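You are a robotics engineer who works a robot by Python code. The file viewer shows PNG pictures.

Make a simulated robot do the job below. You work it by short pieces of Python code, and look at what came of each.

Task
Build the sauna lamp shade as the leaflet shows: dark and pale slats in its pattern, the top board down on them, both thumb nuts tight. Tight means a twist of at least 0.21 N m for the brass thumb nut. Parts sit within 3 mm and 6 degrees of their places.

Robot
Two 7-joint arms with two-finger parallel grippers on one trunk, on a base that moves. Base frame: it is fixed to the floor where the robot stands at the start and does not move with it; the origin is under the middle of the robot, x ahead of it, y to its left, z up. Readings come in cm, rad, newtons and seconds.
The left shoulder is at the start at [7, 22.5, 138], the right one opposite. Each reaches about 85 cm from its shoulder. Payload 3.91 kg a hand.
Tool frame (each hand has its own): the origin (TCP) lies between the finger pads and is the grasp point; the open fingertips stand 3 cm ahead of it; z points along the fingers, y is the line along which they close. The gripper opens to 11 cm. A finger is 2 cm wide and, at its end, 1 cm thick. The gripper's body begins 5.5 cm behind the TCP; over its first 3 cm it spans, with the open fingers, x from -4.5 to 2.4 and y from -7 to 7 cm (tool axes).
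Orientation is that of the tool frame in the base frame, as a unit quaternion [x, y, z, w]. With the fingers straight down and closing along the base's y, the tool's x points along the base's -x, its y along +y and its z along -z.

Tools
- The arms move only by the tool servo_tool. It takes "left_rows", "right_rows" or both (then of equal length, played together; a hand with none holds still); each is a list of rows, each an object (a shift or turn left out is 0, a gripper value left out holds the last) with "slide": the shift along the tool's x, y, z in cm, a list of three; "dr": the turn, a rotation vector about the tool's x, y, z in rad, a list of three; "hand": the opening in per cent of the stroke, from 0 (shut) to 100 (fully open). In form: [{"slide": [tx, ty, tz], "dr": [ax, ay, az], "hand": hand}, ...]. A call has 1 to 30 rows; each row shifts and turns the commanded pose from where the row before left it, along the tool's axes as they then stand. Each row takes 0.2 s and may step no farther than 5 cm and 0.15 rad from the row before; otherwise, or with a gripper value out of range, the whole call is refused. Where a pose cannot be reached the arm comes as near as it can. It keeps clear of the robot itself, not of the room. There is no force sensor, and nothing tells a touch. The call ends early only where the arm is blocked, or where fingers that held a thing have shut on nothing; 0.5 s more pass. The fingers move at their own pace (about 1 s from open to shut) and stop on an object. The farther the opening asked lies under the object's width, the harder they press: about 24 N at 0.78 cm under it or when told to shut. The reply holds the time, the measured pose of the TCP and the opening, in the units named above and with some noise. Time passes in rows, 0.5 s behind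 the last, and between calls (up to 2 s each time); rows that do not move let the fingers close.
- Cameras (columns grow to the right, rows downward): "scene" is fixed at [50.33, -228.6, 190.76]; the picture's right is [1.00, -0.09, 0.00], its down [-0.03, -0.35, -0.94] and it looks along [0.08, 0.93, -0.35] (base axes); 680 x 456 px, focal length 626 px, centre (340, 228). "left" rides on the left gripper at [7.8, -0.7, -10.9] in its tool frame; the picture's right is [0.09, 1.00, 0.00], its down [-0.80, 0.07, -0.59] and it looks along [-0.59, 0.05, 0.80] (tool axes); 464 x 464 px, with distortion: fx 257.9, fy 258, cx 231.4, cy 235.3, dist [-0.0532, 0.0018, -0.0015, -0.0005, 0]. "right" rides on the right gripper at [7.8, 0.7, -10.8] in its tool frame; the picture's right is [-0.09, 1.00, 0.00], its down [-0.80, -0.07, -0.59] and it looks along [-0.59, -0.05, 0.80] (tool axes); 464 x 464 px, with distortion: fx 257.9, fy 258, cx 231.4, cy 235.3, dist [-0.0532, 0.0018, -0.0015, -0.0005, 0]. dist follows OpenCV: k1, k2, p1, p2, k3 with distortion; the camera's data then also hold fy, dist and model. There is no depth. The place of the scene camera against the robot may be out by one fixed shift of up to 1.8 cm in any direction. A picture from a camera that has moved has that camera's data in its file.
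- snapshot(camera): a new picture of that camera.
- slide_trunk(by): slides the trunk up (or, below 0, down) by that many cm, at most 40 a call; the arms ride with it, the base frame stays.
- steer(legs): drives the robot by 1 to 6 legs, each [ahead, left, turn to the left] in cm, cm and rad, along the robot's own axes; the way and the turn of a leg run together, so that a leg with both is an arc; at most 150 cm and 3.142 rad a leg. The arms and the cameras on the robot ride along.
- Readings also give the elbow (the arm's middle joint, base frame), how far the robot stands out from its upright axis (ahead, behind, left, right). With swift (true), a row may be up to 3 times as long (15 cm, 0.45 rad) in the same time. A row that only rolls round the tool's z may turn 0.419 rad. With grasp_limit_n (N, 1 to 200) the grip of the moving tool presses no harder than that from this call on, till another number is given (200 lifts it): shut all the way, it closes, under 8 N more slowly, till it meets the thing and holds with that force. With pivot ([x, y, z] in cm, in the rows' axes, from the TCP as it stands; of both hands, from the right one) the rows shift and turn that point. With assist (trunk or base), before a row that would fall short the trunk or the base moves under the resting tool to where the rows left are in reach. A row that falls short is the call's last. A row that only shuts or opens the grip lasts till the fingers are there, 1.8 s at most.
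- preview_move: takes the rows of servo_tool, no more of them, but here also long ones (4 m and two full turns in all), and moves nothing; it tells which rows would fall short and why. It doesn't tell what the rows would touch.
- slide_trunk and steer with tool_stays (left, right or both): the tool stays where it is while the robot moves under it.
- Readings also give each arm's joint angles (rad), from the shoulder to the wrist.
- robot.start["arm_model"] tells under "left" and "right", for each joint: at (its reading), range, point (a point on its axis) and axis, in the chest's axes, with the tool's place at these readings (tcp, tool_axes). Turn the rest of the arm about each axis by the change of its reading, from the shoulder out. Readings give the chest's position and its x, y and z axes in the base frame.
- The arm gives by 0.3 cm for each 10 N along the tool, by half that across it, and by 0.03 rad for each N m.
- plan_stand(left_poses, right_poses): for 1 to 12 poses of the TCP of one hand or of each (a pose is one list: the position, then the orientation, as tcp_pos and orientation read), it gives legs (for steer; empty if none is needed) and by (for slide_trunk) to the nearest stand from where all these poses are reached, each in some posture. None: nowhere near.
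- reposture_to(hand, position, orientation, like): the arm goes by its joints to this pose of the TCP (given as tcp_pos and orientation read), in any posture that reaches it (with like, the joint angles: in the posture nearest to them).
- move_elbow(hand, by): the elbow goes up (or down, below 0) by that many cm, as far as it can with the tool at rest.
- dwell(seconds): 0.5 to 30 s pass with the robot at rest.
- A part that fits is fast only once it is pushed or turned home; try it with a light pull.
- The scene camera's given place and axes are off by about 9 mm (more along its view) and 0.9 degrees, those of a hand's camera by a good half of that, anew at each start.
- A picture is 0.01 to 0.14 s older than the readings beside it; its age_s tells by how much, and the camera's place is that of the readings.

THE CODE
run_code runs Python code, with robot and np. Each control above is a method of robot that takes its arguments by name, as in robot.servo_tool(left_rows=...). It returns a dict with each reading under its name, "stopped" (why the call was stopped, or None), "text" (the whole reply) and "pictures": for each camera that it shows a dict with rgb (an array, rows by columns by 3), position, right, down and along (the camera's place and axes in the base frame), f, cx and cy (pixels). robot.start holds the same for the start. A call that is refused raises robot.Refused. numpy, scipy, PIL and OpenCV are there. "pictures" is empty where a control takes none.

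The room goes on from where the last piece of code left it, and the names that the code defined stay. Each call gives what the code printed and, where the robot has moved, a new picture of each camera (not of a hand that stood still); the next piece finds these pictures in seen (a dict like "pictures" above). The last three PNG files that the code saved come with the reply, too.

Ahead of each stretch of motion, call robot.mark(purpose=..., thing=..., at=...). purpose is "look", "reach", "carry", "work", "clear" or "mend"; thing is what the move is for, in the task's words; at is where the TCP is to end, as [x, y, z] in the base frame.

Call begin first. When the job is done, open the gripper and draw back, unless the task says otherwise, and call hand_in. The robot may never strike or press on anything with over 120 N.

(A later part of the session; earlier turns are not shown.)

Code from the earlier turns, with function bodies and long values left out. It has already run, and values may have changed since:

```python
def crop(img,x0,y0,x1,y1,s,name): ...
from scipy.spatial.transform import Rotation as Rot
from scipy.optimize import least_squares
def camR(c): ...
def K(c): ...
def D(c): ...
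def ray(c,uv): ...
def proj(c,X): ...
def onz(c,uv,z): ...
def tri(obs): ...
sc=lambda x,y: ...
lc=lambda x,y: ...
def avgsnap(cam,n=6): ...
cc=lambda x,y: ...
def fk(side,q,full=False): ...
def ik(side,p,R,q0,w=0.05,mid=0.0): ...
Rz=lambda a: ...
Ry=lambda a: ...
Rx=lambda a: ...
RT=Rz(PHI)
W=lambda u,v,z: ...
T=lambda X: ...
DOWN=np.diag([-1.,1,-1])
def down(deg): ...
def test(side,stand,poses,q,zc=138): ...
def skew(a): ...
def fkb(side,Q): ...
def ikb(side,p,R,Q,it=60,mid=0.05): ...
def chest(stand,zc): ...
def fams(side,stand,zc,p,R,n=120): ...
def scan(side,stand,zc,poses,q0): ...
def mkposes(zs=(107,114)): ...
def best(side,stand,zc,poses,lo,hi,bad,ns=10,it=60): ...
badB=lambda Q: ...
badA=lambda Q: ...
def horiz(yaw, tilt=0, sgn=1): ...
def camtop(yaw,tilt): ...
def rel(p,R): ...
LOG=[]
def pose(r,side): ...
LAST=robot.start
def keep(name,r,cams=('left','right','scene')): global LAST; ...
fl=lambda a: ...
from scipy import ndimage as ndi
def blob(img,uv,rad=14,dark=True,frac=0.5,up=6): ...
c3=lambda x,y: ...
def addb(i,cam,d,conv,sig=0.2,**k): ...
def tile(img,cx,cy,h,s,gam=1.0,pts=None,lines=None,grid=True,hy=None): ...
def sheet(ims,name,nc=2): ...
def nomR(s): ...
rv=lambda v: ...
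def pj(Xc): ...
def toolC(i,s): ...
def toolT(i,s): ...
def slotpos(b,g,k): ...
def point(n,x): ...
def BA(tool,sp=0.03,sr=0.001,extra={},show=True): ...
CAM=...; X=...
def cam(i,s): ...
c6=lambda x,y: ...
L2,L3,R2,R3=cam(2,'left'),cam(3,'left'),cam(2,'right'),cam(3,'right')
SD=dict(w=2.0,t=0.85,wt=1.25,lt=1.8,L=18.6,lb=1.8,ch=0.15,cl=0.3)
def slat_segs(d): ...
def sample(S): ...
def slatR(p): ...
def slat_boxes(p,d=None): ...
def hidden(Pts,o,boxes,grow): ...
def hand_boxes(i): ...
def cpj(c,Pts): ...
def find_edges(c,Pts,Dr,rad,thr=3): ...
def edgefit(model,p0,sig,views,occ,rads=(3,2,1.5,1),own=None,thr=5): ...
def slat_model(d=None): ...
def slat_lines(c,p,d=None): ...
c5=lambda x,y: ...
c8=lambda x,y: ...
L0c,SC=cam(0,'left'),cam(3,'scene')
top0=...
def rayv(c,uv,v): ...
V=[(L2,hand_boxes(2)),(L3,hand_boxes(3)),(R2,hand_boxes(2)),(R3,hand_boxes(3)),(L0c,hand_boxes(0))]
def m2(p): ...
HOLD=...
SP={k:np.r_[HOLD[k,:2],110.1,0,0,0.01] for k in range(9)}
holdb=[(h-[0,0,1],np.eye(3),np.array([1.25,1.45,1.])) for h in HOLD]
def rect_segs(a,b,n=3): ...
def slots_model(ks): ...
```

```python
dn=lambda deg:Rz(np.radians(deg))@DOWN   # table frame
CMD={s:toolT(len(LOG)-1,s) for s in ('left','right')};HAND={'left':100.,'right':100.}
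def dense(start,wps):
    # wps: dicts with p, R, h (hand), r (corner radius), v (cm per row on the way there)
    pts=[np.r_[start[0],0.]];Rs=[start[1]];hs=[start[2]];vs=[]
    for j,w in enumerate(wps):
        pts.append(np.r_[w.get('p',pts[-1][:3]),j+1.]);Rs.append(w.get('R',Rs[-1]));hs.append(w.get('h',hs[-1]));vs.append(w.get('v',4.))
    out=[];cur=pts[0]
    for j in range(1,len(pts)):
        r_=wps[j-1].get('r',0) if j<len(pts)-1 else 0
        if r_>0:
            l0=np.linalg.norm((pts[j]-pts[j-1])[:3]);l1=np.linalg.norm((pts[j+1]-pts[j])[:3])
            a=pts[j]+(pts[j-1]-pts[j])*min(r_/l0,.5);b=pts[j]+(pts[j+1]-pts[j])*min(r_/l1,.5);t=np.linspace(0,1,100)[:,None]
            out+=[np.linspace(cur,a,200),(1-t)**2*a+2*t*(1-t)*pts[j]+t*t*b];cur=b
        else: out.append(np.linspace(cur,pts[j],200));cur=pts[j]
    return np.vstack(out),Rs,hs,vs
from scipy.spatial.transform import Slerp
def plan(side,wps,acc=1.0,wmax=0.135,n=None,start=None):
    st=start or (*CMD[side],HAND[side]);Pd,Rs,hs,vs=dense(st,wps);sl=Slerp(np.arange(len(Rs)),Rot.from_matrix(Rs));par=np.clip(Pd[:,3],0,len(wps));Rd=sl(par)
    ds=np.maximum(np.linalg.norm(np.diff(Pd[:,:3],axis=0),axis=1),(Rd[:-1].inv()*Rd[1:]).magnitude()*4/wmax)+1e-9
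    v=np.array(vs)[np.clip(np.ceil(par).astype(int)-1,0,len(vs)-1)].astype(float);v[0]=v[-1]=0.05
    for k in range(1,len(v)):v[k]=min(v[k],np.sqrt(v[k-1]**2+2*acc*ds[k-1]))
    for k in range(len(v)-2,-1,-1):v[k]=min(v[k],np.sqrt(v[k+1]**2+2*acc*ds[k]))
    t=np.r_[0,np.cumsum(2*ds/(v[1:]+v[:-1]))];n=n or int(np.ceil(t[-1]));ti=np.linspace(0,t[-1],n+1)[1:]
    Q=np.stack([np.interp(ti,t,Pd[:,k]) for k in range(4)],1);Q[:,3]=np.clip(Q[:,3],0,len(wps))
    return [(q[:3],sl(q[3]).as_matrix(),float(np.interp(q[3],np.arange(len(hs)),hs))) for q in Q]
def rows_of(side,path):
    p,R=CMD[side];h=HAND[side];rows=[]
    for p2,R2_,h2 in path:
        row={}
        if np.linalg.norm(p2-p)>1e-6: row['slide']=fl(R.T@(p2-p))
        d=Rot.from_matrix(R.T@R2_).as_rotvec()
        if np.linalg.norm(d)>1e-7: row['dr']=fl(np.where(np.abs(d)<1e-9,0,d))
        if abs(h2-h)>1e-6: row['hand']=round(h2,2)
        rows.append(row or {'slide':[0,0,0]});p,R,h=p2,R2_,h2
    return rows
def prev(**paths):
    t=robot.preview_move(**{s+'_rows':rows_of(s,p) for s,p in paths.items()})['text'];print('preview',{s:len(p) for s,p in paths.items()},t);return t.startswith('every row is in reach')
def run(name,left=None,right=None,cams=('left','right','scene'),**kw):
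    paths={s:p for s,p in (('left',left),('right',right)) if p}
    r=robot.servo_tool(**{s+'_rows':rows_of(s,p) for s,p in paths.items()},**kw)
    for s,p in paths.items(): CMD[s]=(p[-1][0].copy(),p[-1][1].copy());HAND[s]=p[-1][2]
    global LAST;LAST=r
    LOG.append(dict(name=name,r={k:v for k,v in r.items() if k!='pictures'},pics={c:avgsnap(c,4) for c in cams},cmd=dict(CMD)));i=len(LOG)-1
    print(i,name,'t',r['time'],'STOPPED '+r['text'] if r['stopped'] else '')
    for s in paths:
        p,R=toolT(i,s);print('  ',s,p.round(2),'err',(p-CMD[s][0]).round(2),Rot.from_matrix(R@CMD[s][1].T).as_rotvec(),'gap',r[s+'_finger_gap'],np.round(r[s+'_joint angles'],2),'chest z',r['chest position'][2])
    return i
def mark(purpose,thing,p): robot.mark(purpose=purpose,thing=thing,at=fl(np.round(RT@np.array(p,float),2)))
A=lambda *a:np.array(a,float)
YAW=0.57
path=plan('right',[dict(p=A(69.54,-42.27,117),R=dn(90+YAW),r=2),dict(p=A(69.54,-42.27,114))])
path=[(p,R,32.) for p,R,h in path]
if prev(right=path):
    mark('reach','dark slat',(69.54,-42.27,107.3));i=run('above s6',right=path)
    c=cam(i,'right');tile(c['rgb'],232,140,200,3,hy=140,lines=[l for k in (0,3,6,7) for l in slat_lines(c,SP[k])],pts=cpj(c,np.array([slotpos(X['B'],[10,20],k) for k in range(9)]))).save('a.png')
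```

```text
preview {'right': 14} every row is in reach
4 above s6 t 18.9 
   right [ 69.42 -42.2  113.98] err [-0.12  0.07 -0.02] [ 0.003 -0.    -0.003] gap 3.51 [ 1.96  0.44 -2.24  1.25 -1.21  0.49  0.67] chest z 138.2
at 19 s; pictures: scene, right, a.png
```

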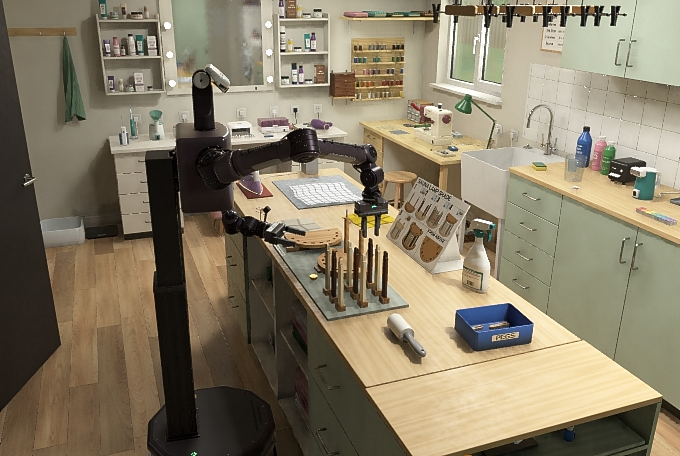

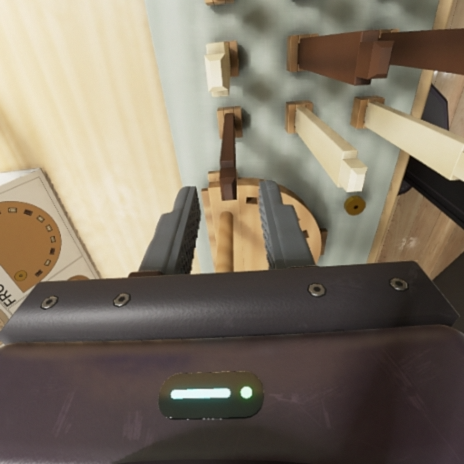

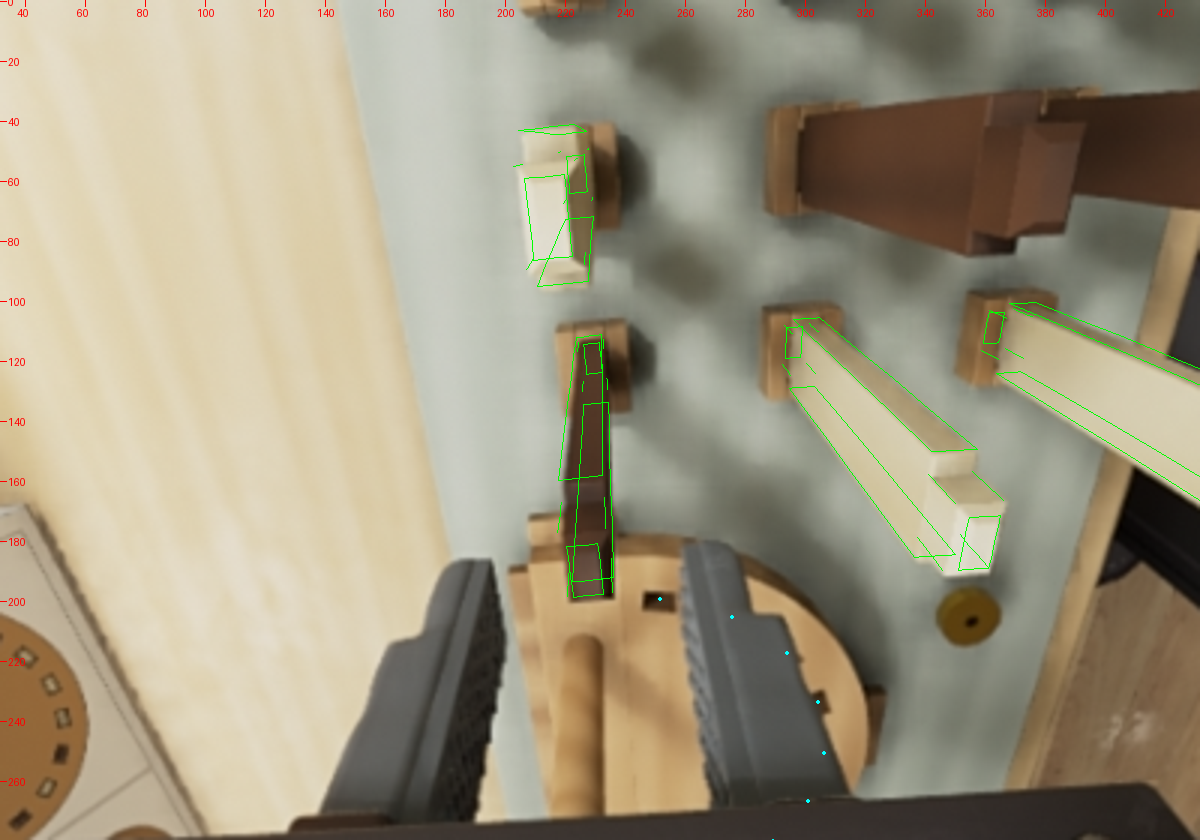

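```python
R4=cam(4,'right');V.append((R4,hand_boxes(4)))
for k in range(9):
    occ=holdb+[b for j in SP if j!=k for b in slat_boxes(SP[j])]
    SP[k],sd,n,m=edgefit(slat_model(),np.r_[SP[k][:3],0,0,.01],[.3,.3,.05,.003,.003,.01],V,occ,own=slat_boxes,rads=(2,1.5,1));print(k,SP[k],sd[:2],m)
def err(side,i=-1):
    p,R=toolT(i,side);return p-CMD[side][0],Rot.from_matrix(R@CMD[side][1].T).as_rotvec()
GZ=107.3
tgt=np.r_[SP[6][:2],GZ]-0.7*err('right')[0]
path=plan('right',[dict(p=tgt,v=3)]);path+=[(path[-1][0],path[-1][1],0.)]
i=run('grip s6',right=path)
c=cam(i,'right');a=tile(c['rgb'],232,170,70,5,hy=110,lines=slat_lines(c,SP[6]));c=cam(i,'left')
sheet([a,tile(c['rgb'],330,100,70,5,hy=110,lines=slat_lines(c,SP[6]))],'a.png')
```

```text
0 [ 53.334 -42.4   110.178   0.004   0.001   0.001] [0.007 0.01 ] 0.15
1 [ 53.383 -48.769 110.108  -0.011  -0.006  -0.001] [0.017 0.034] 0.25
2 [ 53.493 -55.302 110.124   0.002  -0.001   0.01 ] [0.027 0.065] 0.12
3 [ 61.456 -42.35  110.132   0.005   0.004   0.003] [0.009 0.01 ] 0.13
4 [ 61.491 -48.694 110.091   0.003   0.001   0.015] [0.008 0.005] 0.24
5 [ 61.663 -55.372 110.121   0.013   0.004  -0.002] [0.042 0.099] 0.21
6 [ 69.487 -42.186 110.088  -0.004  -0.003   0.018] [0.007 0.011] 0.19
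7 [ 69.562 -48.586 110.13   -0.005  -0.002   0.015] [0.006 0.006] 0.16
8 [ 69.689 -55.14  110.076   0.     -0.002   0.017] [0.039 0.064] 0.21
5 grip s6 t 21.3 
   right [ 69.53 -42.31 107.29] err [-0.04 -0.08 -0.02] [ 0.002  0.001 -0.003] gap 0.96 [ 1.81  0.44 -2.2   1.2  -1.14  0.39  0.66] chest z 138.17
at 21 s; pictures: scene, right, a.png
```

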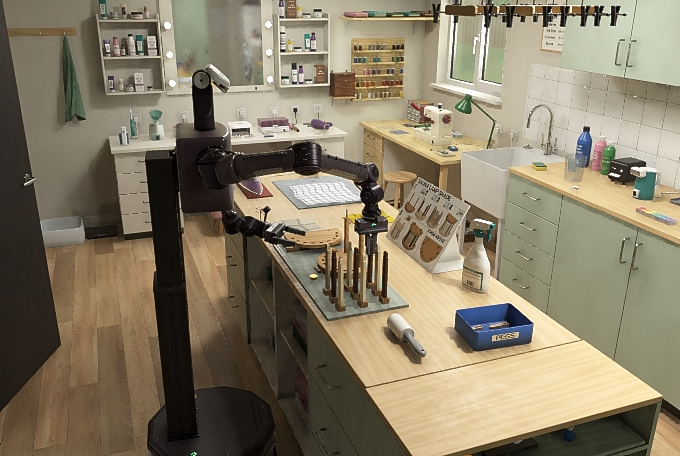

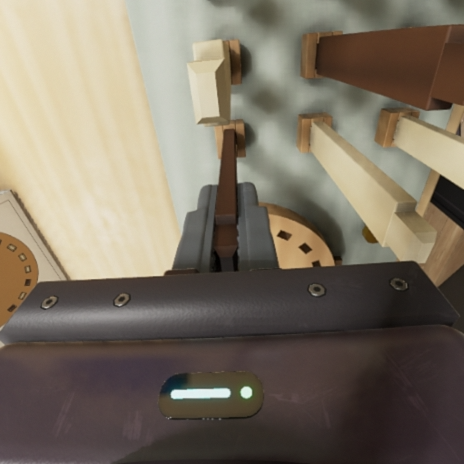

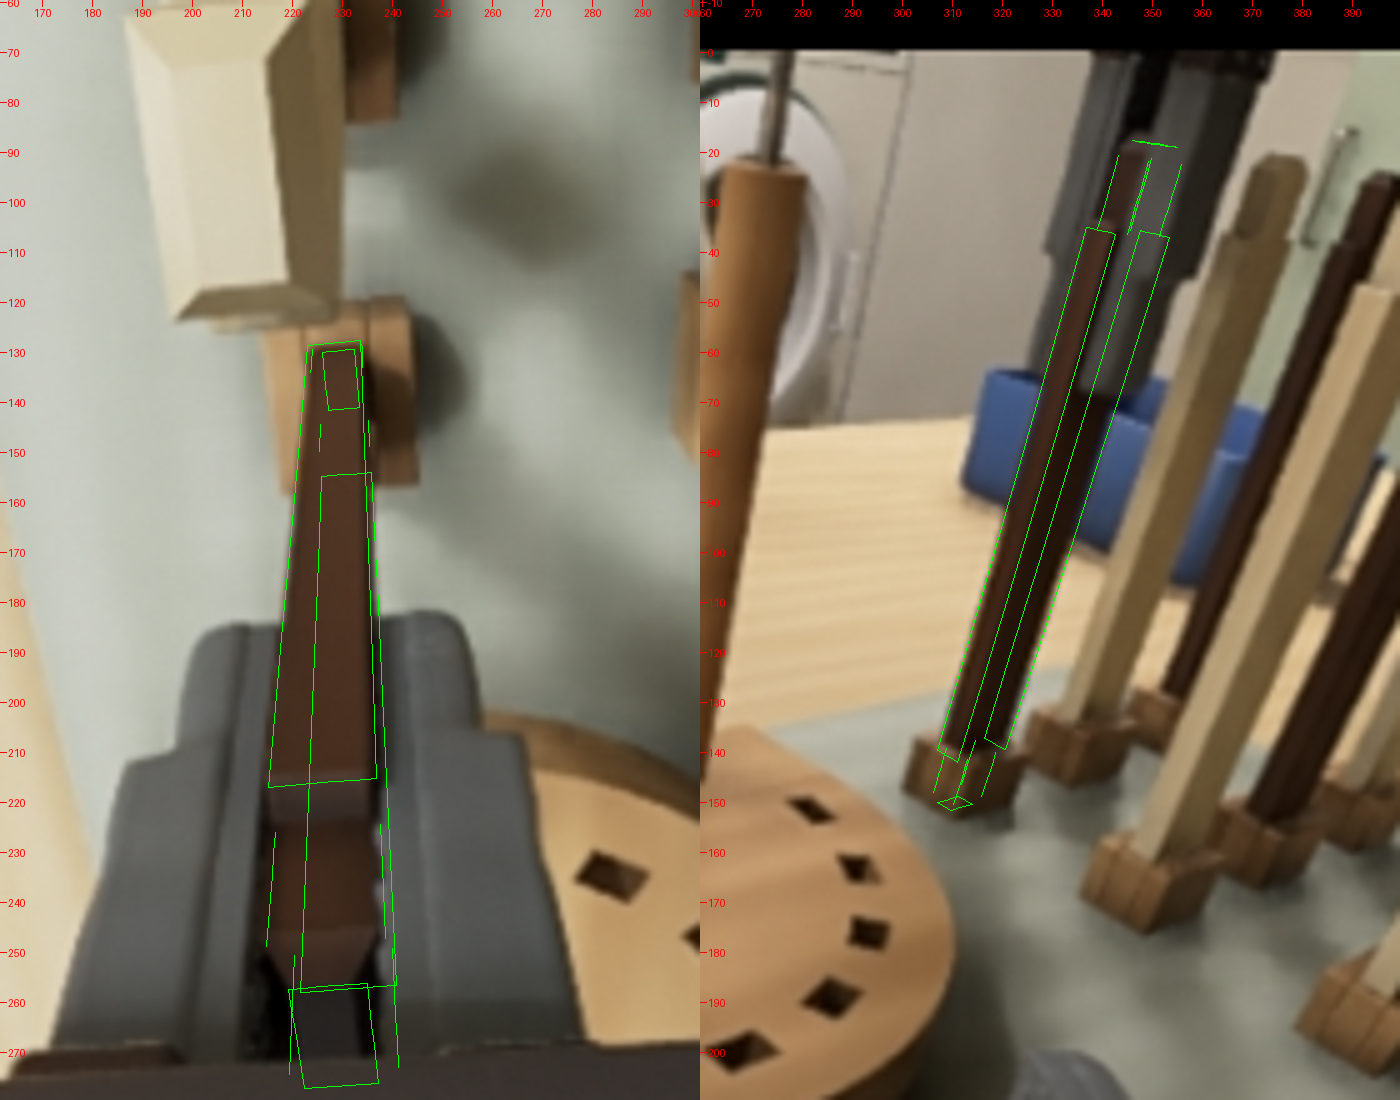

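```python
BB=X['B'].copy()
slot=lambda k:slotpos(BB,[10,20],k)
syaw=lambda k:90+BB[3]+20*(k-4)
HZ=GZ+(BB[2]+0.5-91.1)
p0=CMD['right'][0]
path=plan('right',[dict(p=np.r_[p0[:2],114],r=3.5,v=3),dict(p=A(66,-31,114),R=dn(60),r=6),dict(p=np.r_[slot(0)[:2],113.5],R=dn(syaw(0)),r=2.5),dict(p=np.r_[slot(0)[:2],HZ],v=2)])
if prev(right=path):
    mark('carry','dark slat',np.r_[slot(0)[:2],107.85]);i=run('hover b0',right=path)
def slot_lines(c,k):
    R=Rz(np.radians(BB[3]+20*(k-4)));return [(cpj(c,slot(k)+np.array([a,b])@R.T),'cyan') for a,b,n in rect_segs(1.05,1.58)]
def held(i,k,top=2.8):
    p,R=toolT(i,'right');z=-R[:,2];return np.r_[p+top*z,-z[1],z[0],np.radians(BB[3]+20*(k-4))]
def showins(i,k,sp,name='a.png'):
    ims=[]
    for ov in (0,1):
      for s in ('right','left'):
        c=cam(i,s);q=cpj(c,slot(k)+[0,0,1]);ims.append(tile(c['rgb'],q[0],q[1],22,12,gam=.75,hy=24,lines=(slat_lines(c,sp)+slot_lines(c,k)) if ov else None))
    sheet(ims,name)
showins(i,0,held(i,0))
```

```text
preview {'right': 18} every row is in reach
6 hover b0 t 26.1 
   right [ 66.96 -12.69 110.45] err [-0.13 -0.02  0.09] [ 0.002 -0.004  0.003] gap 0.96 [ 1.81 -0.18 -2.06  1.03 -1.22  0.46  2.51] chest z 138.14
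at 26 s; pictures: scene, right, a.png
```

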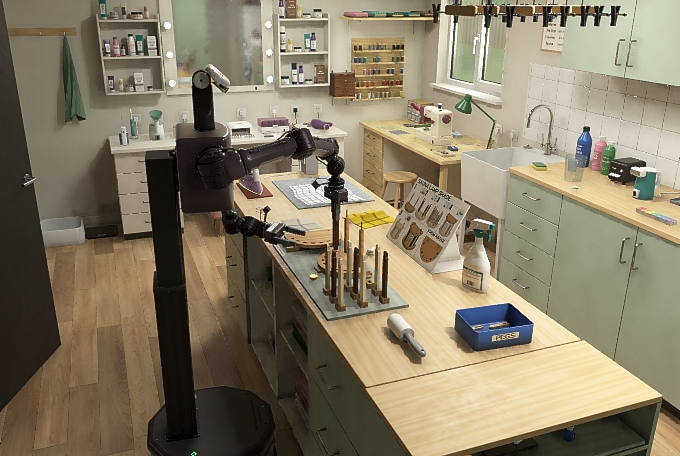

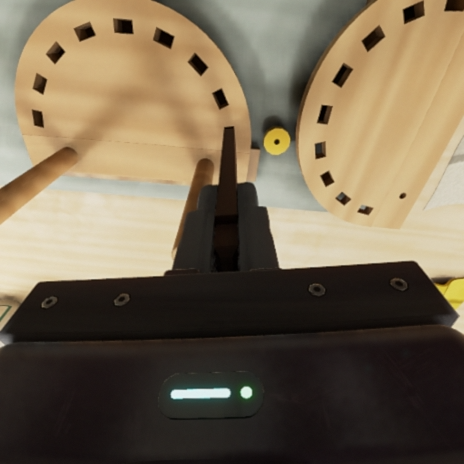

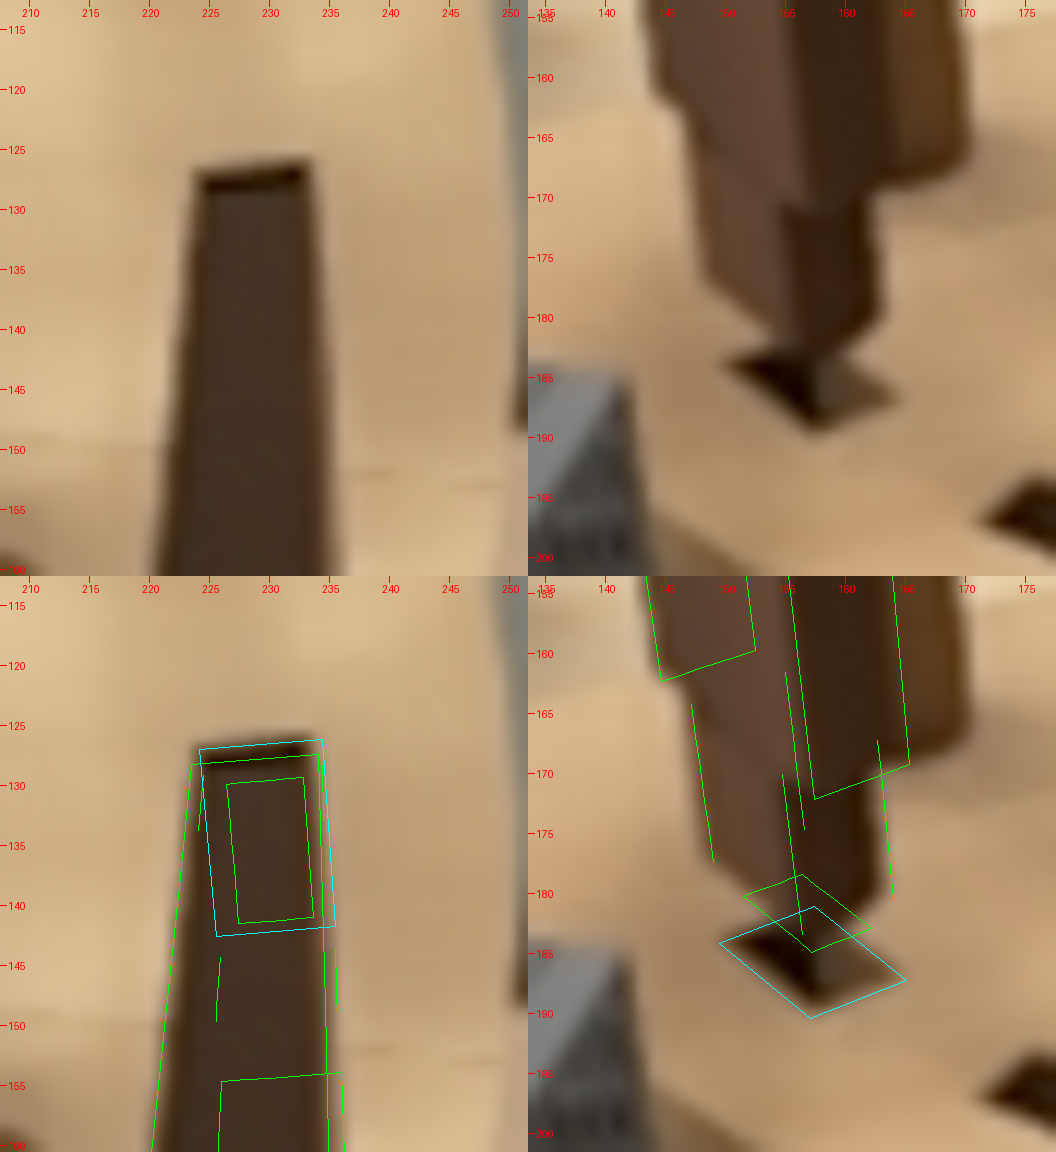

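```python
POSTS=[BB[:3]+Rz(np.radians(BB[3]))@[2,s*7.5,0] for s in (1,-1)]
postb=[(p+[0,0,7.5],np.eye(3),np.array([.8,.8,7.5])) for p in POSTS]
PLACED={}
def reloc(i,s,free,occ,top=True):
    c=cam(i,s);Pa,Da=slots_model(range(9))(np.r_[X['Tb'],1.03,1.63])
    if not top: Pa,Da=Pa[:0],Da[:0]
    if len(free):
        Pb,Db=slots_model(free)(np.r_[BB,.95,1.56]);Pa=np.vstack([Pa,Pb]);Da=np.vstack([Da,Db])
    o=c['position'].copy()
    p,sd,n,m=edgefit(lambda z:((Pa-o-z[:3])@rv(z[3:])+o,Da@rv(z[3:])),np.zeros(6),[.05]*3+[.0015]*3,[(c,hand_boxes(i))],occ,rads=(2,1.5,1),thr=12)
    R=rv(p[3:])@camR(c);c.update(position=o+p[:3],right=R[:,0],down=R[:,1],along=R[:,2]);print('  reloc',s,p,n,m);return c
def measure(i,k,free=None):
    sp=held(i,k);occ=postb+[b for j in PLACED for b in slat_boxes(PLACED[j])]
    free=[j for j in range(9) if j not in PLACED] if free is None else free
    cs={s:reloc(i,s,free,occ+slat_boxes(sp)) for s in ('left','right')}
    for s in cs: CAM[(i,s)]=(cs[s]['position'],camR(cs[s]))
    p,sd,n,m=edgefit(slat_model(),sp,[.1,.1,.1,.008,.008,.01],[(cs[s],hand_boxes(i)) for s in cs],occ,own=slat_boxes,rads=(2,1.5,1))
    for nm,q in (('by arm',sp),('by sight',p)): print(' ',nm,'tip-slot',q[:3]+slatR(q)@[0,0,-19]-slot(k),'top-slot',q[:3]-slot(k),'yaw',round(np.degrees(q[5]-sp[5]),1))
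    print('  n',n,m,sd[:3]);return p
SD.update(w=2.46,t=0.95,wt=1.46,ch=.2,cl=.4)
sp=measure(6,0);showins(6,0,sp)
```

```text
reloc left [ 0.006  0.059 -0.026  0.001  0.    -0.004] [194] 0.12
  reloc right [-0.012  0.011 -0.042  0.001 -0.001  0.003] [261] 0.24
  by arm tip-slot [-0.065  0.014  0.59 ] top-slot [-0.143 -0.021 19.589] yaw 0.0
  by sight tip-slot [-0.046  0.057  0.592] top-slot [-0.163  0.023 19.592] yaw 0.4
  n [91, 74] 0.11 [0.018 0.008 0.025]
at 26 s; pictures: a.png
```

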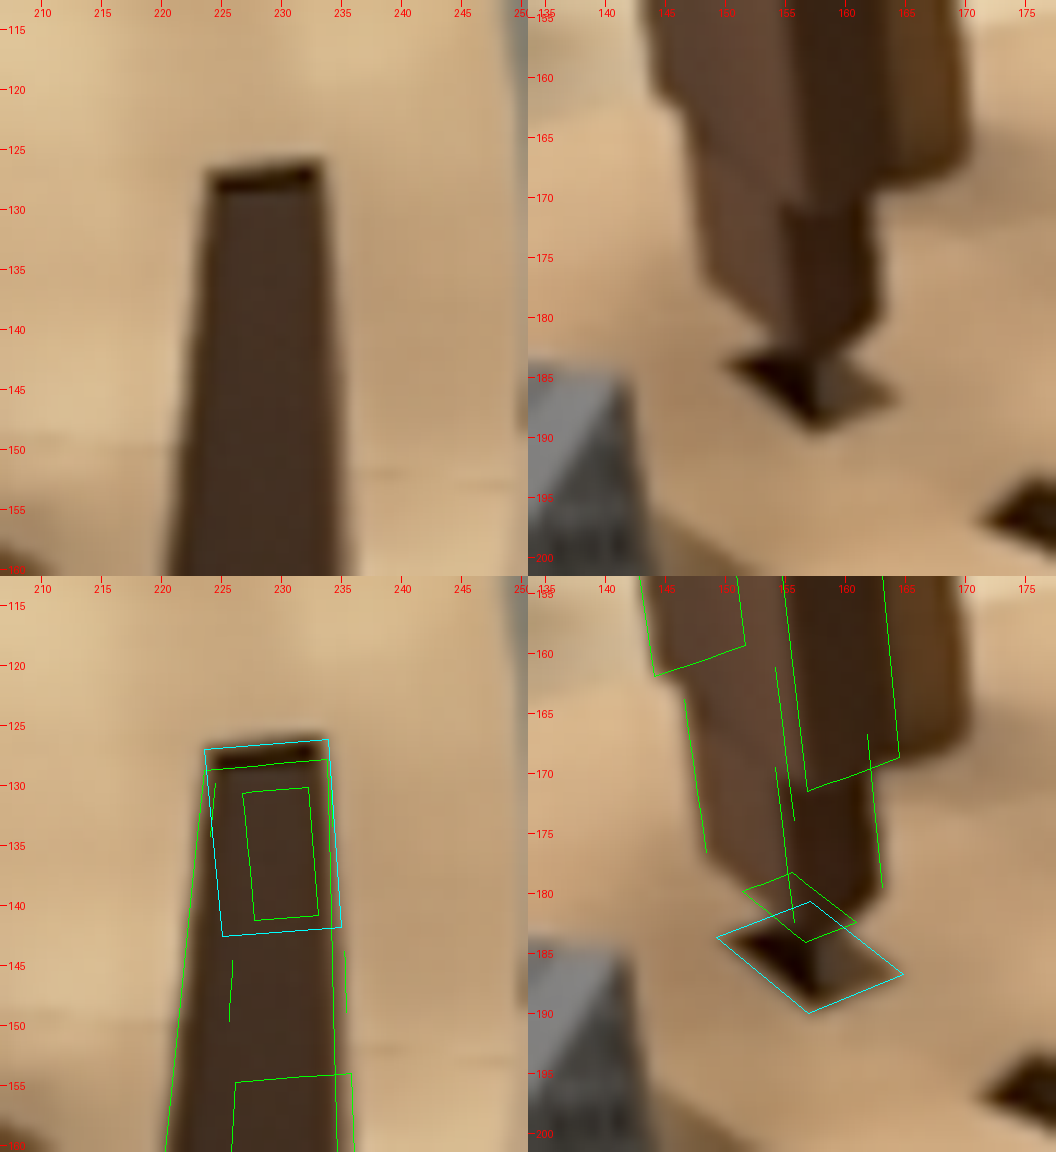

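```python
def inspath(k,sp,press=0.35):
    p,R=CMD['right'];tip=sp[:3]+slatR(sp)@[0,0,-19];g=sp[:3]+slatR(sp)@[0,0,-2.8]
    d=np.r_[(slot(k)-g)[:2],0];R2_=rv([-sp[3],-sp[4],0])@R;h=tip[2]-BB[2]
    return plan('right',[dict(p=p+d-[0,0,min(0.3,h-.15)],R=R2_,v=.4),dict(p=p+d-[0,0,h+2+press],v=.7)],acc=.5)
i=run('insert b0',right=inspath(0,sp))
sp=measure(i,0,free=range(1,9));showins(i,0,sp)
```

```text
7 insert b0 t 27.6 
   right [ 67.04 -12.66 107.77] err [-0.21  0.04  0.35] [-0.002 -0.004 -0.002] gap 0.96 [ 1.74 -0.21 -2.09  0.96 -1.2   0.45  2.5 ] chest z 138.13
  reloc left [ 0.01   0.07  -0.006  0.     0.    -0.   ] [182] 0.12
  reloc right [ 0.022 -0.012  0.057  0.002 -0.002  0.   ] [249] 0.25
  by arm tip-slot [-0.095 -0.047 -2.09 ] top-slot [-0.054  0.027 16.909] yaw 0.0
  by sight tip-slot [ 0.004 -0.044 -1.972] top-slot [-0.043  0.05  17.028] yaw 0.2
  n [83, 67] 0.12 [0.02  0.009 0.028]
at 28 s; pictures: scene, right, a.png
```

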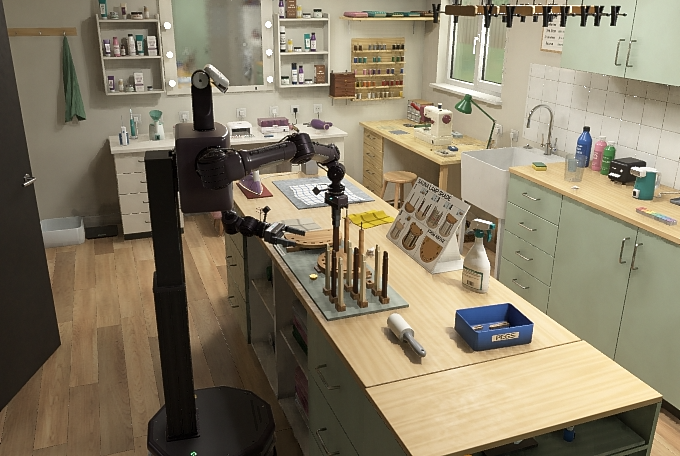

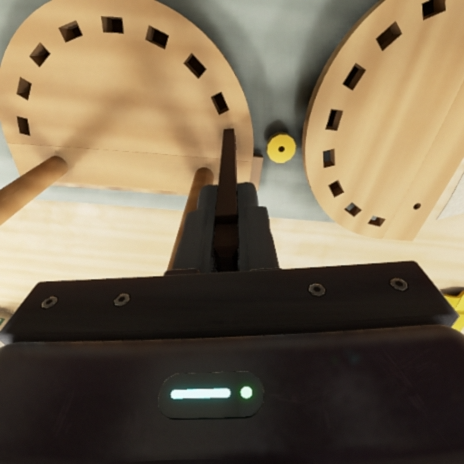

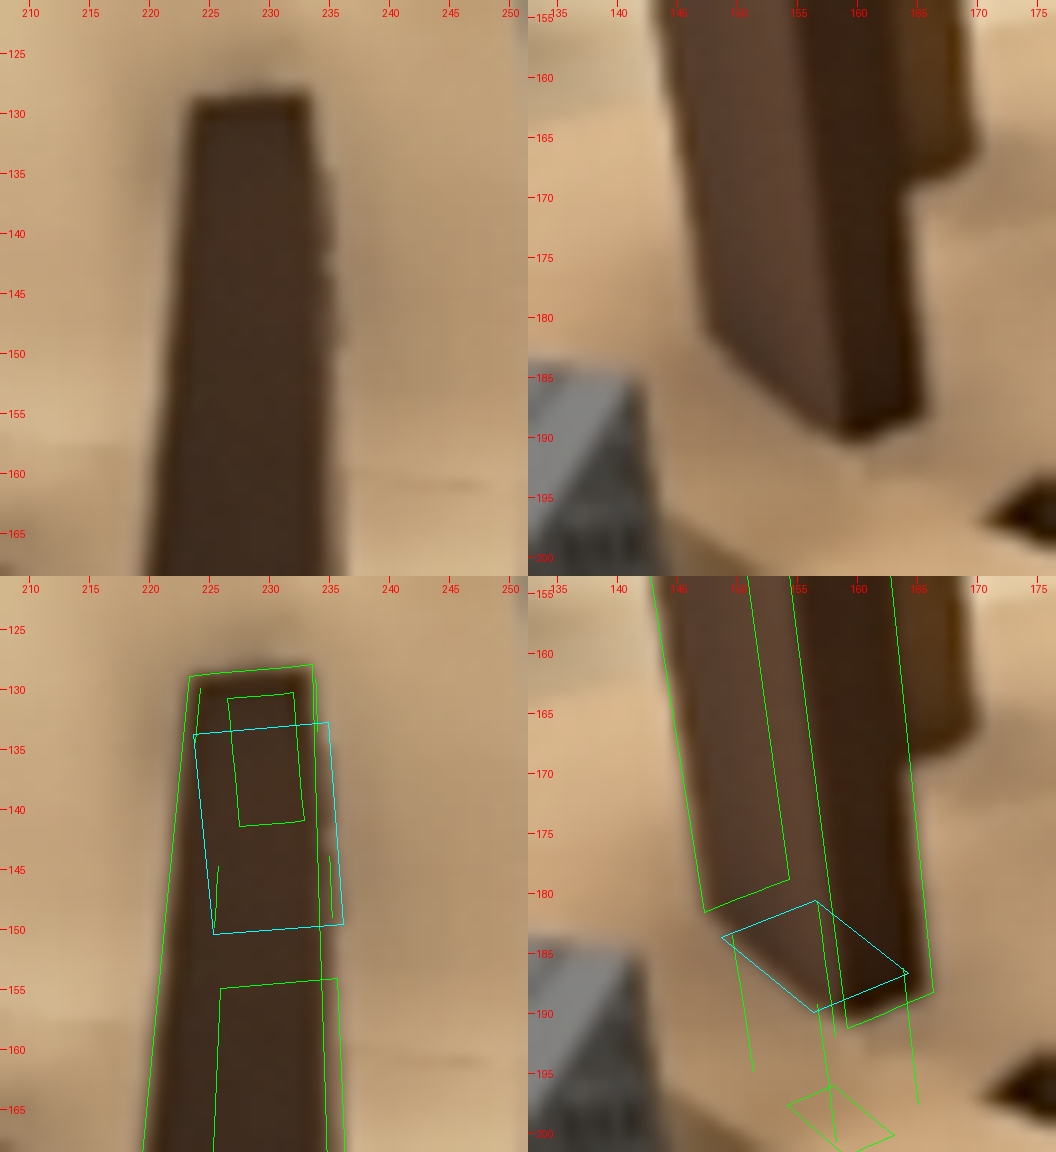

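```python
PLACED[0]=np.r_[slot(0)+[0,0,17],0,0,np.radians(BB[3]-80)];STAND={k:np.r_[SP[k][:2],110.1,0,0,.01] for k in SP if k!=6};STAND[1][:2]=(53.41,-48.85);STAND[5][:2]=(61.59,-55.22)
def bdist(Pts,boxes):
    return min([np.linalg.norm(np.maximum(np.abs((Pts-c)@R)-hs,0),axis=1).min() for c,R,hs in boxes]+[99])
def boxpts(c,hs,st=.5):
    g=np.meshgrid(*[np.linspace(-h,h,max(2,int(2*h/st)+1)) for h in hs]);Q=np.stack(g,-1).reshape(-1,3)
    return Q[(np.abs(np.abs(Q)-hs)<1e-6).any(1)]+c
def handpts(gap):
    g=gap/2;return np.vstack([boxpts([0,s*(g+.5),-1.25],[1,.5,4.25]) for s in (1,-1)]+[boxpts([0,s*(g+.75),-2.5],[1,.75,3]) for s in (1,-1)]+[boxpts([-1.05,0,-7.5],[3.45,7,2],1.),boxpts([8.3,0,-11.7],[2.2,2.2,2.2],1.)])
rodb=[(p+[0,0,17],np.eye(3),np.array([.25,.25,1.6])) for p in POSTS]
def clearance(path,gap,hold=None,skipS=(),skipP=(),extra=[]):
    ob=postb+rodb+extra+[b for k in STAND if k not in skipS for b in slat_boxes(STAND[k],dict(SD,cl=0))]+[b for k in PLACED if k not in skipP for b in slat_boxes(PLACED[k],dict(SD,cl=0))]
    H_=handpts(gap);out=[]
    if hold is not None:H_=np.vstack([H_,hold])
    for a,b in zip(path[:-1],path[1:]):
        out.append(min(bdist(a[0]*(1-t)+b[0]*t+H_@(a[1]*(1-t)+b[1]*t).T,ob) for t in (.25,.5,.75,1)))
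    print('clearance',np.round(out,1));return min(out)
SLP=boxpts([0,0,6.7],[1.25,.5,9.5])
TZ=114.6;OPEN=32.
def release(thing,relieve=.3):
    p,R=CMD['right'];p1=p+[0,0,relieve];mark('clear',thing,np.r_[p[:2],TZ])
    path=[(p1,R,0.),(p1,R,OPEN)]+plan('right',[dict(p=np.r_[p[:2],TZ],v=3)],start=(p1,R,OPEN))
    return run('release',right=path)
def fetch(k,thing,off=(0.08,0,0),via=[]):
    g=np.r_[STAND[k][:2],GZ]+off
    path=plan('right',via+[dict(p=np.r_[g[:2],TZ+.4],R=dn(90+YAW),r=2.2),dict(p=g,v=2.2)]);cl=clearance(path,3.5)
    path.append((path[-1][0],path[-1][1],0.))
    assert cl>0.55 and prev(right=path)
    mark('reach',thing,g);i=run(f'grip s{k}',right=path);assert not LAST['stopped'] and .8<LAST['right_finger_gap']<1.15
    p,R=toolT(i,'right');global GRIP;GRIP=R.T@(np.r_[STAND[k][:2],GZ]-p);print('  slat in hand',GRIP);return i
def carry(k,j,thing,via,z=TZ,zend=None,r0=2.5,r1=2.5,off=(0.1,0,0),go=True):
    p0=CMD['right'][0];e=np.r_[slot(j)[:2],HZ]+off-dn(syaw(j))[:,0]*GRIP[0]
    path=plan('right',[dict(p=np.r_[p0[:2],z],r=r0,v=3)]+via+[dict(p=np.r_[e[:2],zend or z],R=dn(syaw(j)),r=r1),dict(p=e,v=3)])
    cl=clearance(path,1,SLP,skipS=(k,),extra=hand_boxes(len(LOG)-1)[:5]);ok=prev(right=path)
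    if not go:return
    assert cl>0.5 and ok
    mark('carry',thing,np.r_[slot(j)[:2],107.85]);i=run(f'hover b{j}',right=path);STAND.pop(k)
    sp=measure(i,j);showins(i,j,sp);return sp
release('dark slat')
fetch(4,'dark slat')
sp=carry(4,2,'dark slat',[dict(p=A(66.2,-45,TZ),r=4,v=2.5)],zend=113.5)
```

```text
8 release t 29.9 
   right [ 67.25 -12.55 114.7 ] err [0.01 0.15 0.1 ] [-0.002  0.    -0.004] gap 3.57 [ 1.88 -0.2  -2.05  1.   -1.28  0.55  2.48] chest z 138.1
clearance [0.9 1.  1.4 4.2 3.8 3.3 3.7 5.1 2.6 1.8 1.8 2.  1.2 1.2 1.2 1.2 1.2]
preview {'right': 19} every row is in reach
9 grip s4 t 35.4 
   right [ 61.48 -48.71 107.33] err [-0.09 -0.01  0.03] [0.    0.    0.002] gap 0.95 [ 1.88  0.8  -2.17  1.56 -1.19  0.21  0.62] chest z 138.19
  slat in hand [-0.014 -0.015  0.03 ]
clearance [3.6 3.9 3.4 2.5 2.4 2.5 2.3 2.8 5.  4.9 6.  7.  4.9 4.1 4.1 4.1]
preview {'right': 17} every row is in reach
10 hover b2 t 39.3 
   right [ 61.29 -15.84 110.44] err [-0.    0.33  0.08] [-0.    -0.006  0.003] gap 0.95 [ 1.87  0.04 -2.01  1.44 -1.18  0.35  1.99] chest z 138.1
  reloc left [-0.071  0.214  0.017 -0.001  0.    -0.   ] [179] 0.12
  reloc right [ 0.016 -0.112  0.01  -0.001  0.     0.001] [181] 0.13
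  by arm tip-slot [0.19  0.316 0.58 ] top-slot [ 0.07   0.317 19.579] yaw 0.0
  by sight tip-slot [0.285 0.214 0.651] top-slot [ 0.044  0.334 19.649] yaw 0.4
  n [83, 80] 0.4 [0.014 0.011 0.02 ]
at 39 s; pictures: scene, right, a.png
```

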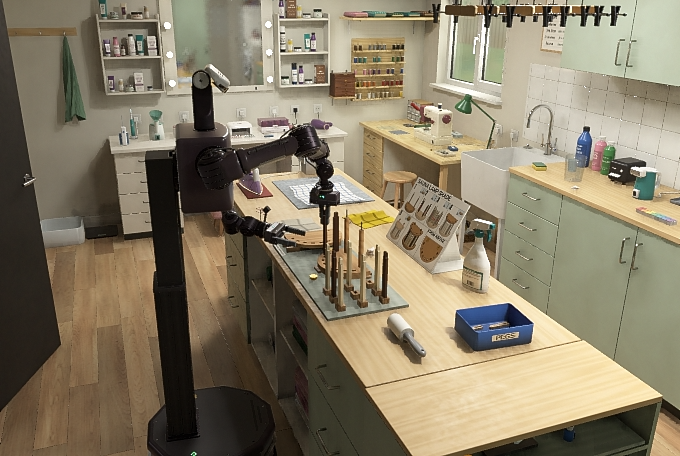

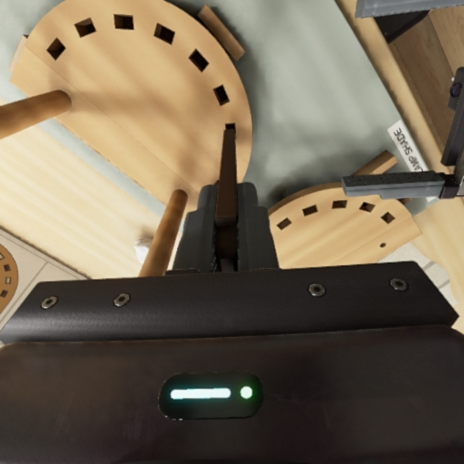

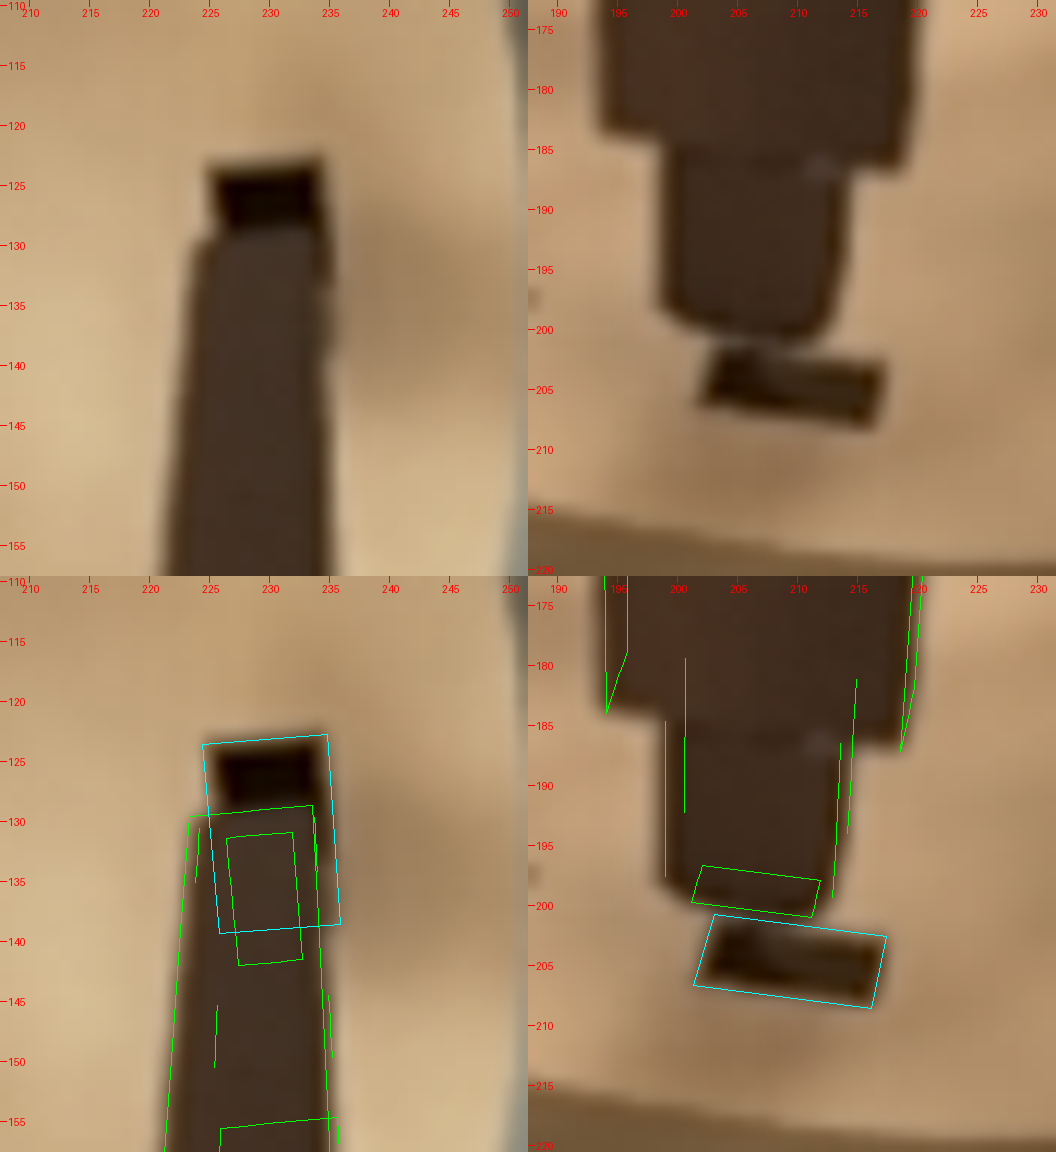

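```python
def fresh(name='fresh'):
    e=LOG[-1];LOG.append(dict(name=name,r=e['r'],pics={c:avgsnap(c,4) for c in ('left','right','scene')},cmd=dict(CMD)));return len(LOG)-1
i=fresh()
for j in range(3,i+1):print(j,toolC(j,'left')[0],toolT(j,'left')[0],'|',toolC(j,'right')[0]-toolT(j,'right')[0],LOG[j]['r']['chest position'],LOG[j]['pics']['right']['age_s'])
sp=measure(i,2);showins(i,2,sp)
```

```text
3 [ 50.016 -10.832 101.337] [ 50.095 -10.916 101.35 ] | [ 0.043 -0.269  0.007] [16.25, -10.09, 138.08] 0.021
4 [ 49.979 -10.757 101.463] [ 50.04  -11.004 101.54 ] | [-0.077 -0.059  0.034] [16.17, -10.2, 138.2] 0.031
5 [ 49.984 -10.74  101.455] [ 50.052 -10.997 101.53 ] | [ 0.045 -0.03   0.116] [16.18, -10.16, 138.17] 0.041
6 [ 50.101 -10.589 101.329] [ 50.01  -10.809 101.45 ] | [ 0.035 -0.034  0.031] [16.14, -9.89, 138.14] 0.028
7 [ 49.93  -10.716 101.357] [ 49.861 -10.862 101.47 ] | [ 0.081 -0.149  0.118] [15.8, -10.06, 138.13] 0.034
8 [ 50.081 -10.701 101.313] [ 50.056 -10.832 101.5  ] | [ 0.071 -0.167 -0.024] [16.18, -9.87, 138.1] 0.044
9 [ 49.967 -10.806 101.347] [ 49.972 -10.872 101.55 ] | [-0.045 -0.122  0.002] [16.22, -10.17, 138.19] 0.051
10 [ 50.002 -10.498 101.365] [ 50.051 -10.924 101.41 ] | [ 0.017 -0.22  -0.021] [16.11, -9.98, 138.1] 0.051
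11 [ 50.002 -10.498 101.365] [ 50.051 -10.924 101.41 ] | [ 0.017 -0.22  -0.021] [16.11, -9.98, 138.1] 0.051
  reloc left [-0.07   0.214  0.018 -0.001  0.    -0.   ] [179] 0.12
  reloc right [ 0.016 -0.111  0.012 -0.001  0.     0.001] [181] 0.14
  by arm tip-slot [0.19  0.316 0.58 ] top-slot [ 0.07   0.317 19.579] yaw 0.0
  by sight tip-slot [0.286 0.215 0.655] top-slot [ 0.039  0.331 19.653] yaw 0.5
  n [83, 80] 0.41 [0.015 0.011 0.02 ]
at 39 s; pictures: a.png
```

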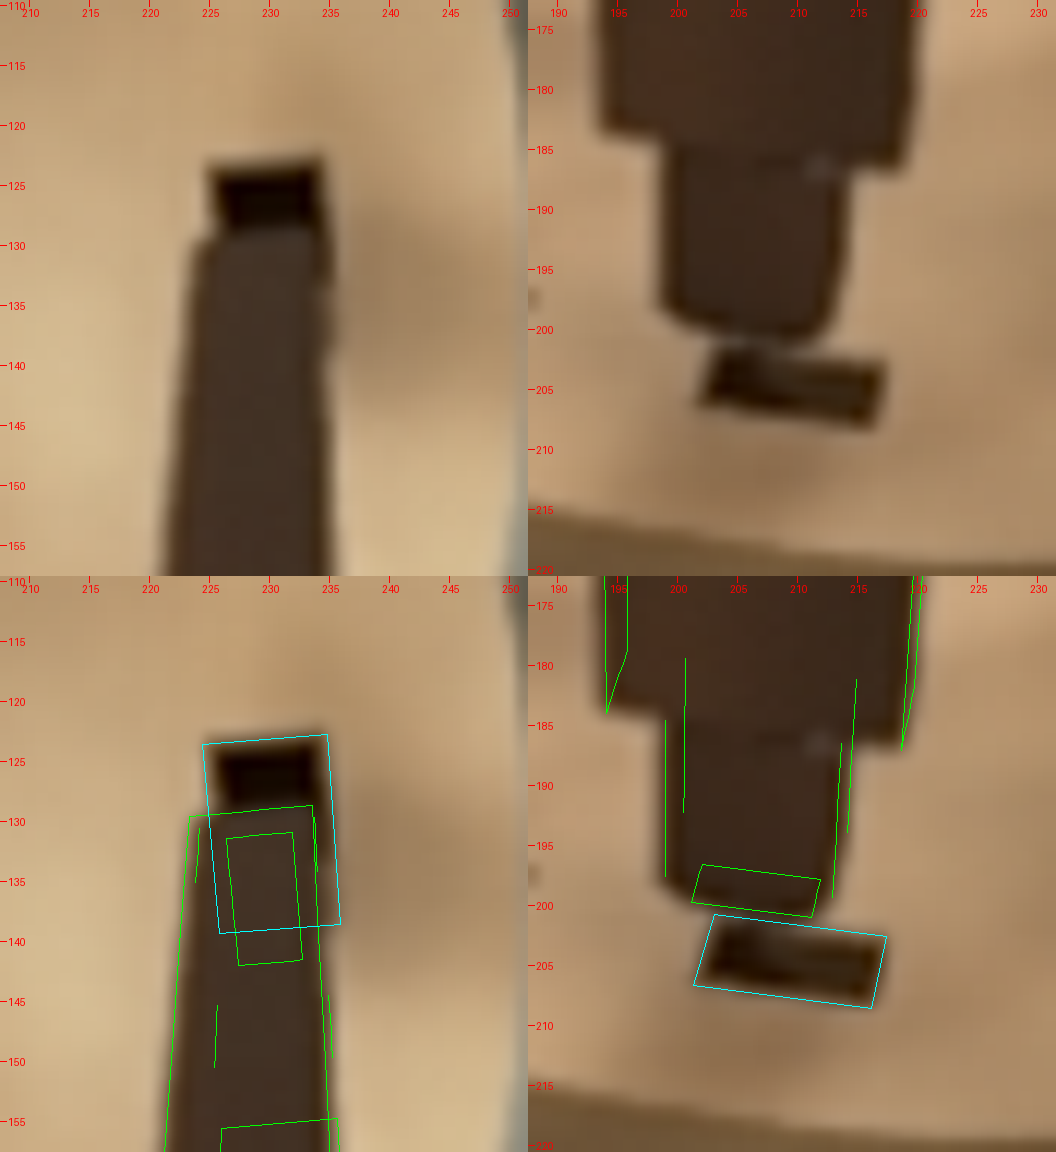

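```python
def wait(sec=0.6):
    global LAST
    r=robot.dwell(seconds=sec);LAST=r
    LOG.append(dict(name='wait',r={k:v for k,v in r.items() if k!='pictures'},pics={c:avgsnap(c,4) for c in ('left','right','scene')},cmd=dict(CMD)));i=len(LOG)-1
    print(i,'wait',r['time'],'err R',err('right'),'L',err('left'));return i
i=wait(0.8);sp=measure(i,2);showins(i,2,sp)
```

```text
12 wait 40.1 err R (array([-0.025,  0.209,  0.05 ]), array([-0.001, -0.004,  0.003])) L (array([-0.011, -0.039,  0.05 ]), array([-0.004, -0.001, -0.003]))
  reloc left [-0.073  0.207  0.019  0.    -0.     0.001] [178] 0.12
  reloc right [ 0.032 -0.044  0.06  -0.    -0.     0.001] [179] 0.14
  by arm tip-slot [0.137 0.187 0.55 ] top-slot [ 0.054  0.2   19.549] yaw 0.0
  by sight tip-slot [0.271 0.176 0.525] top-slot [ 0.045  0.275 19.523] yaw 0.6
  n [82, 78] 0.4 [0.017 0.012 0.028]
at 40 s; pictures: scene, a.png
```

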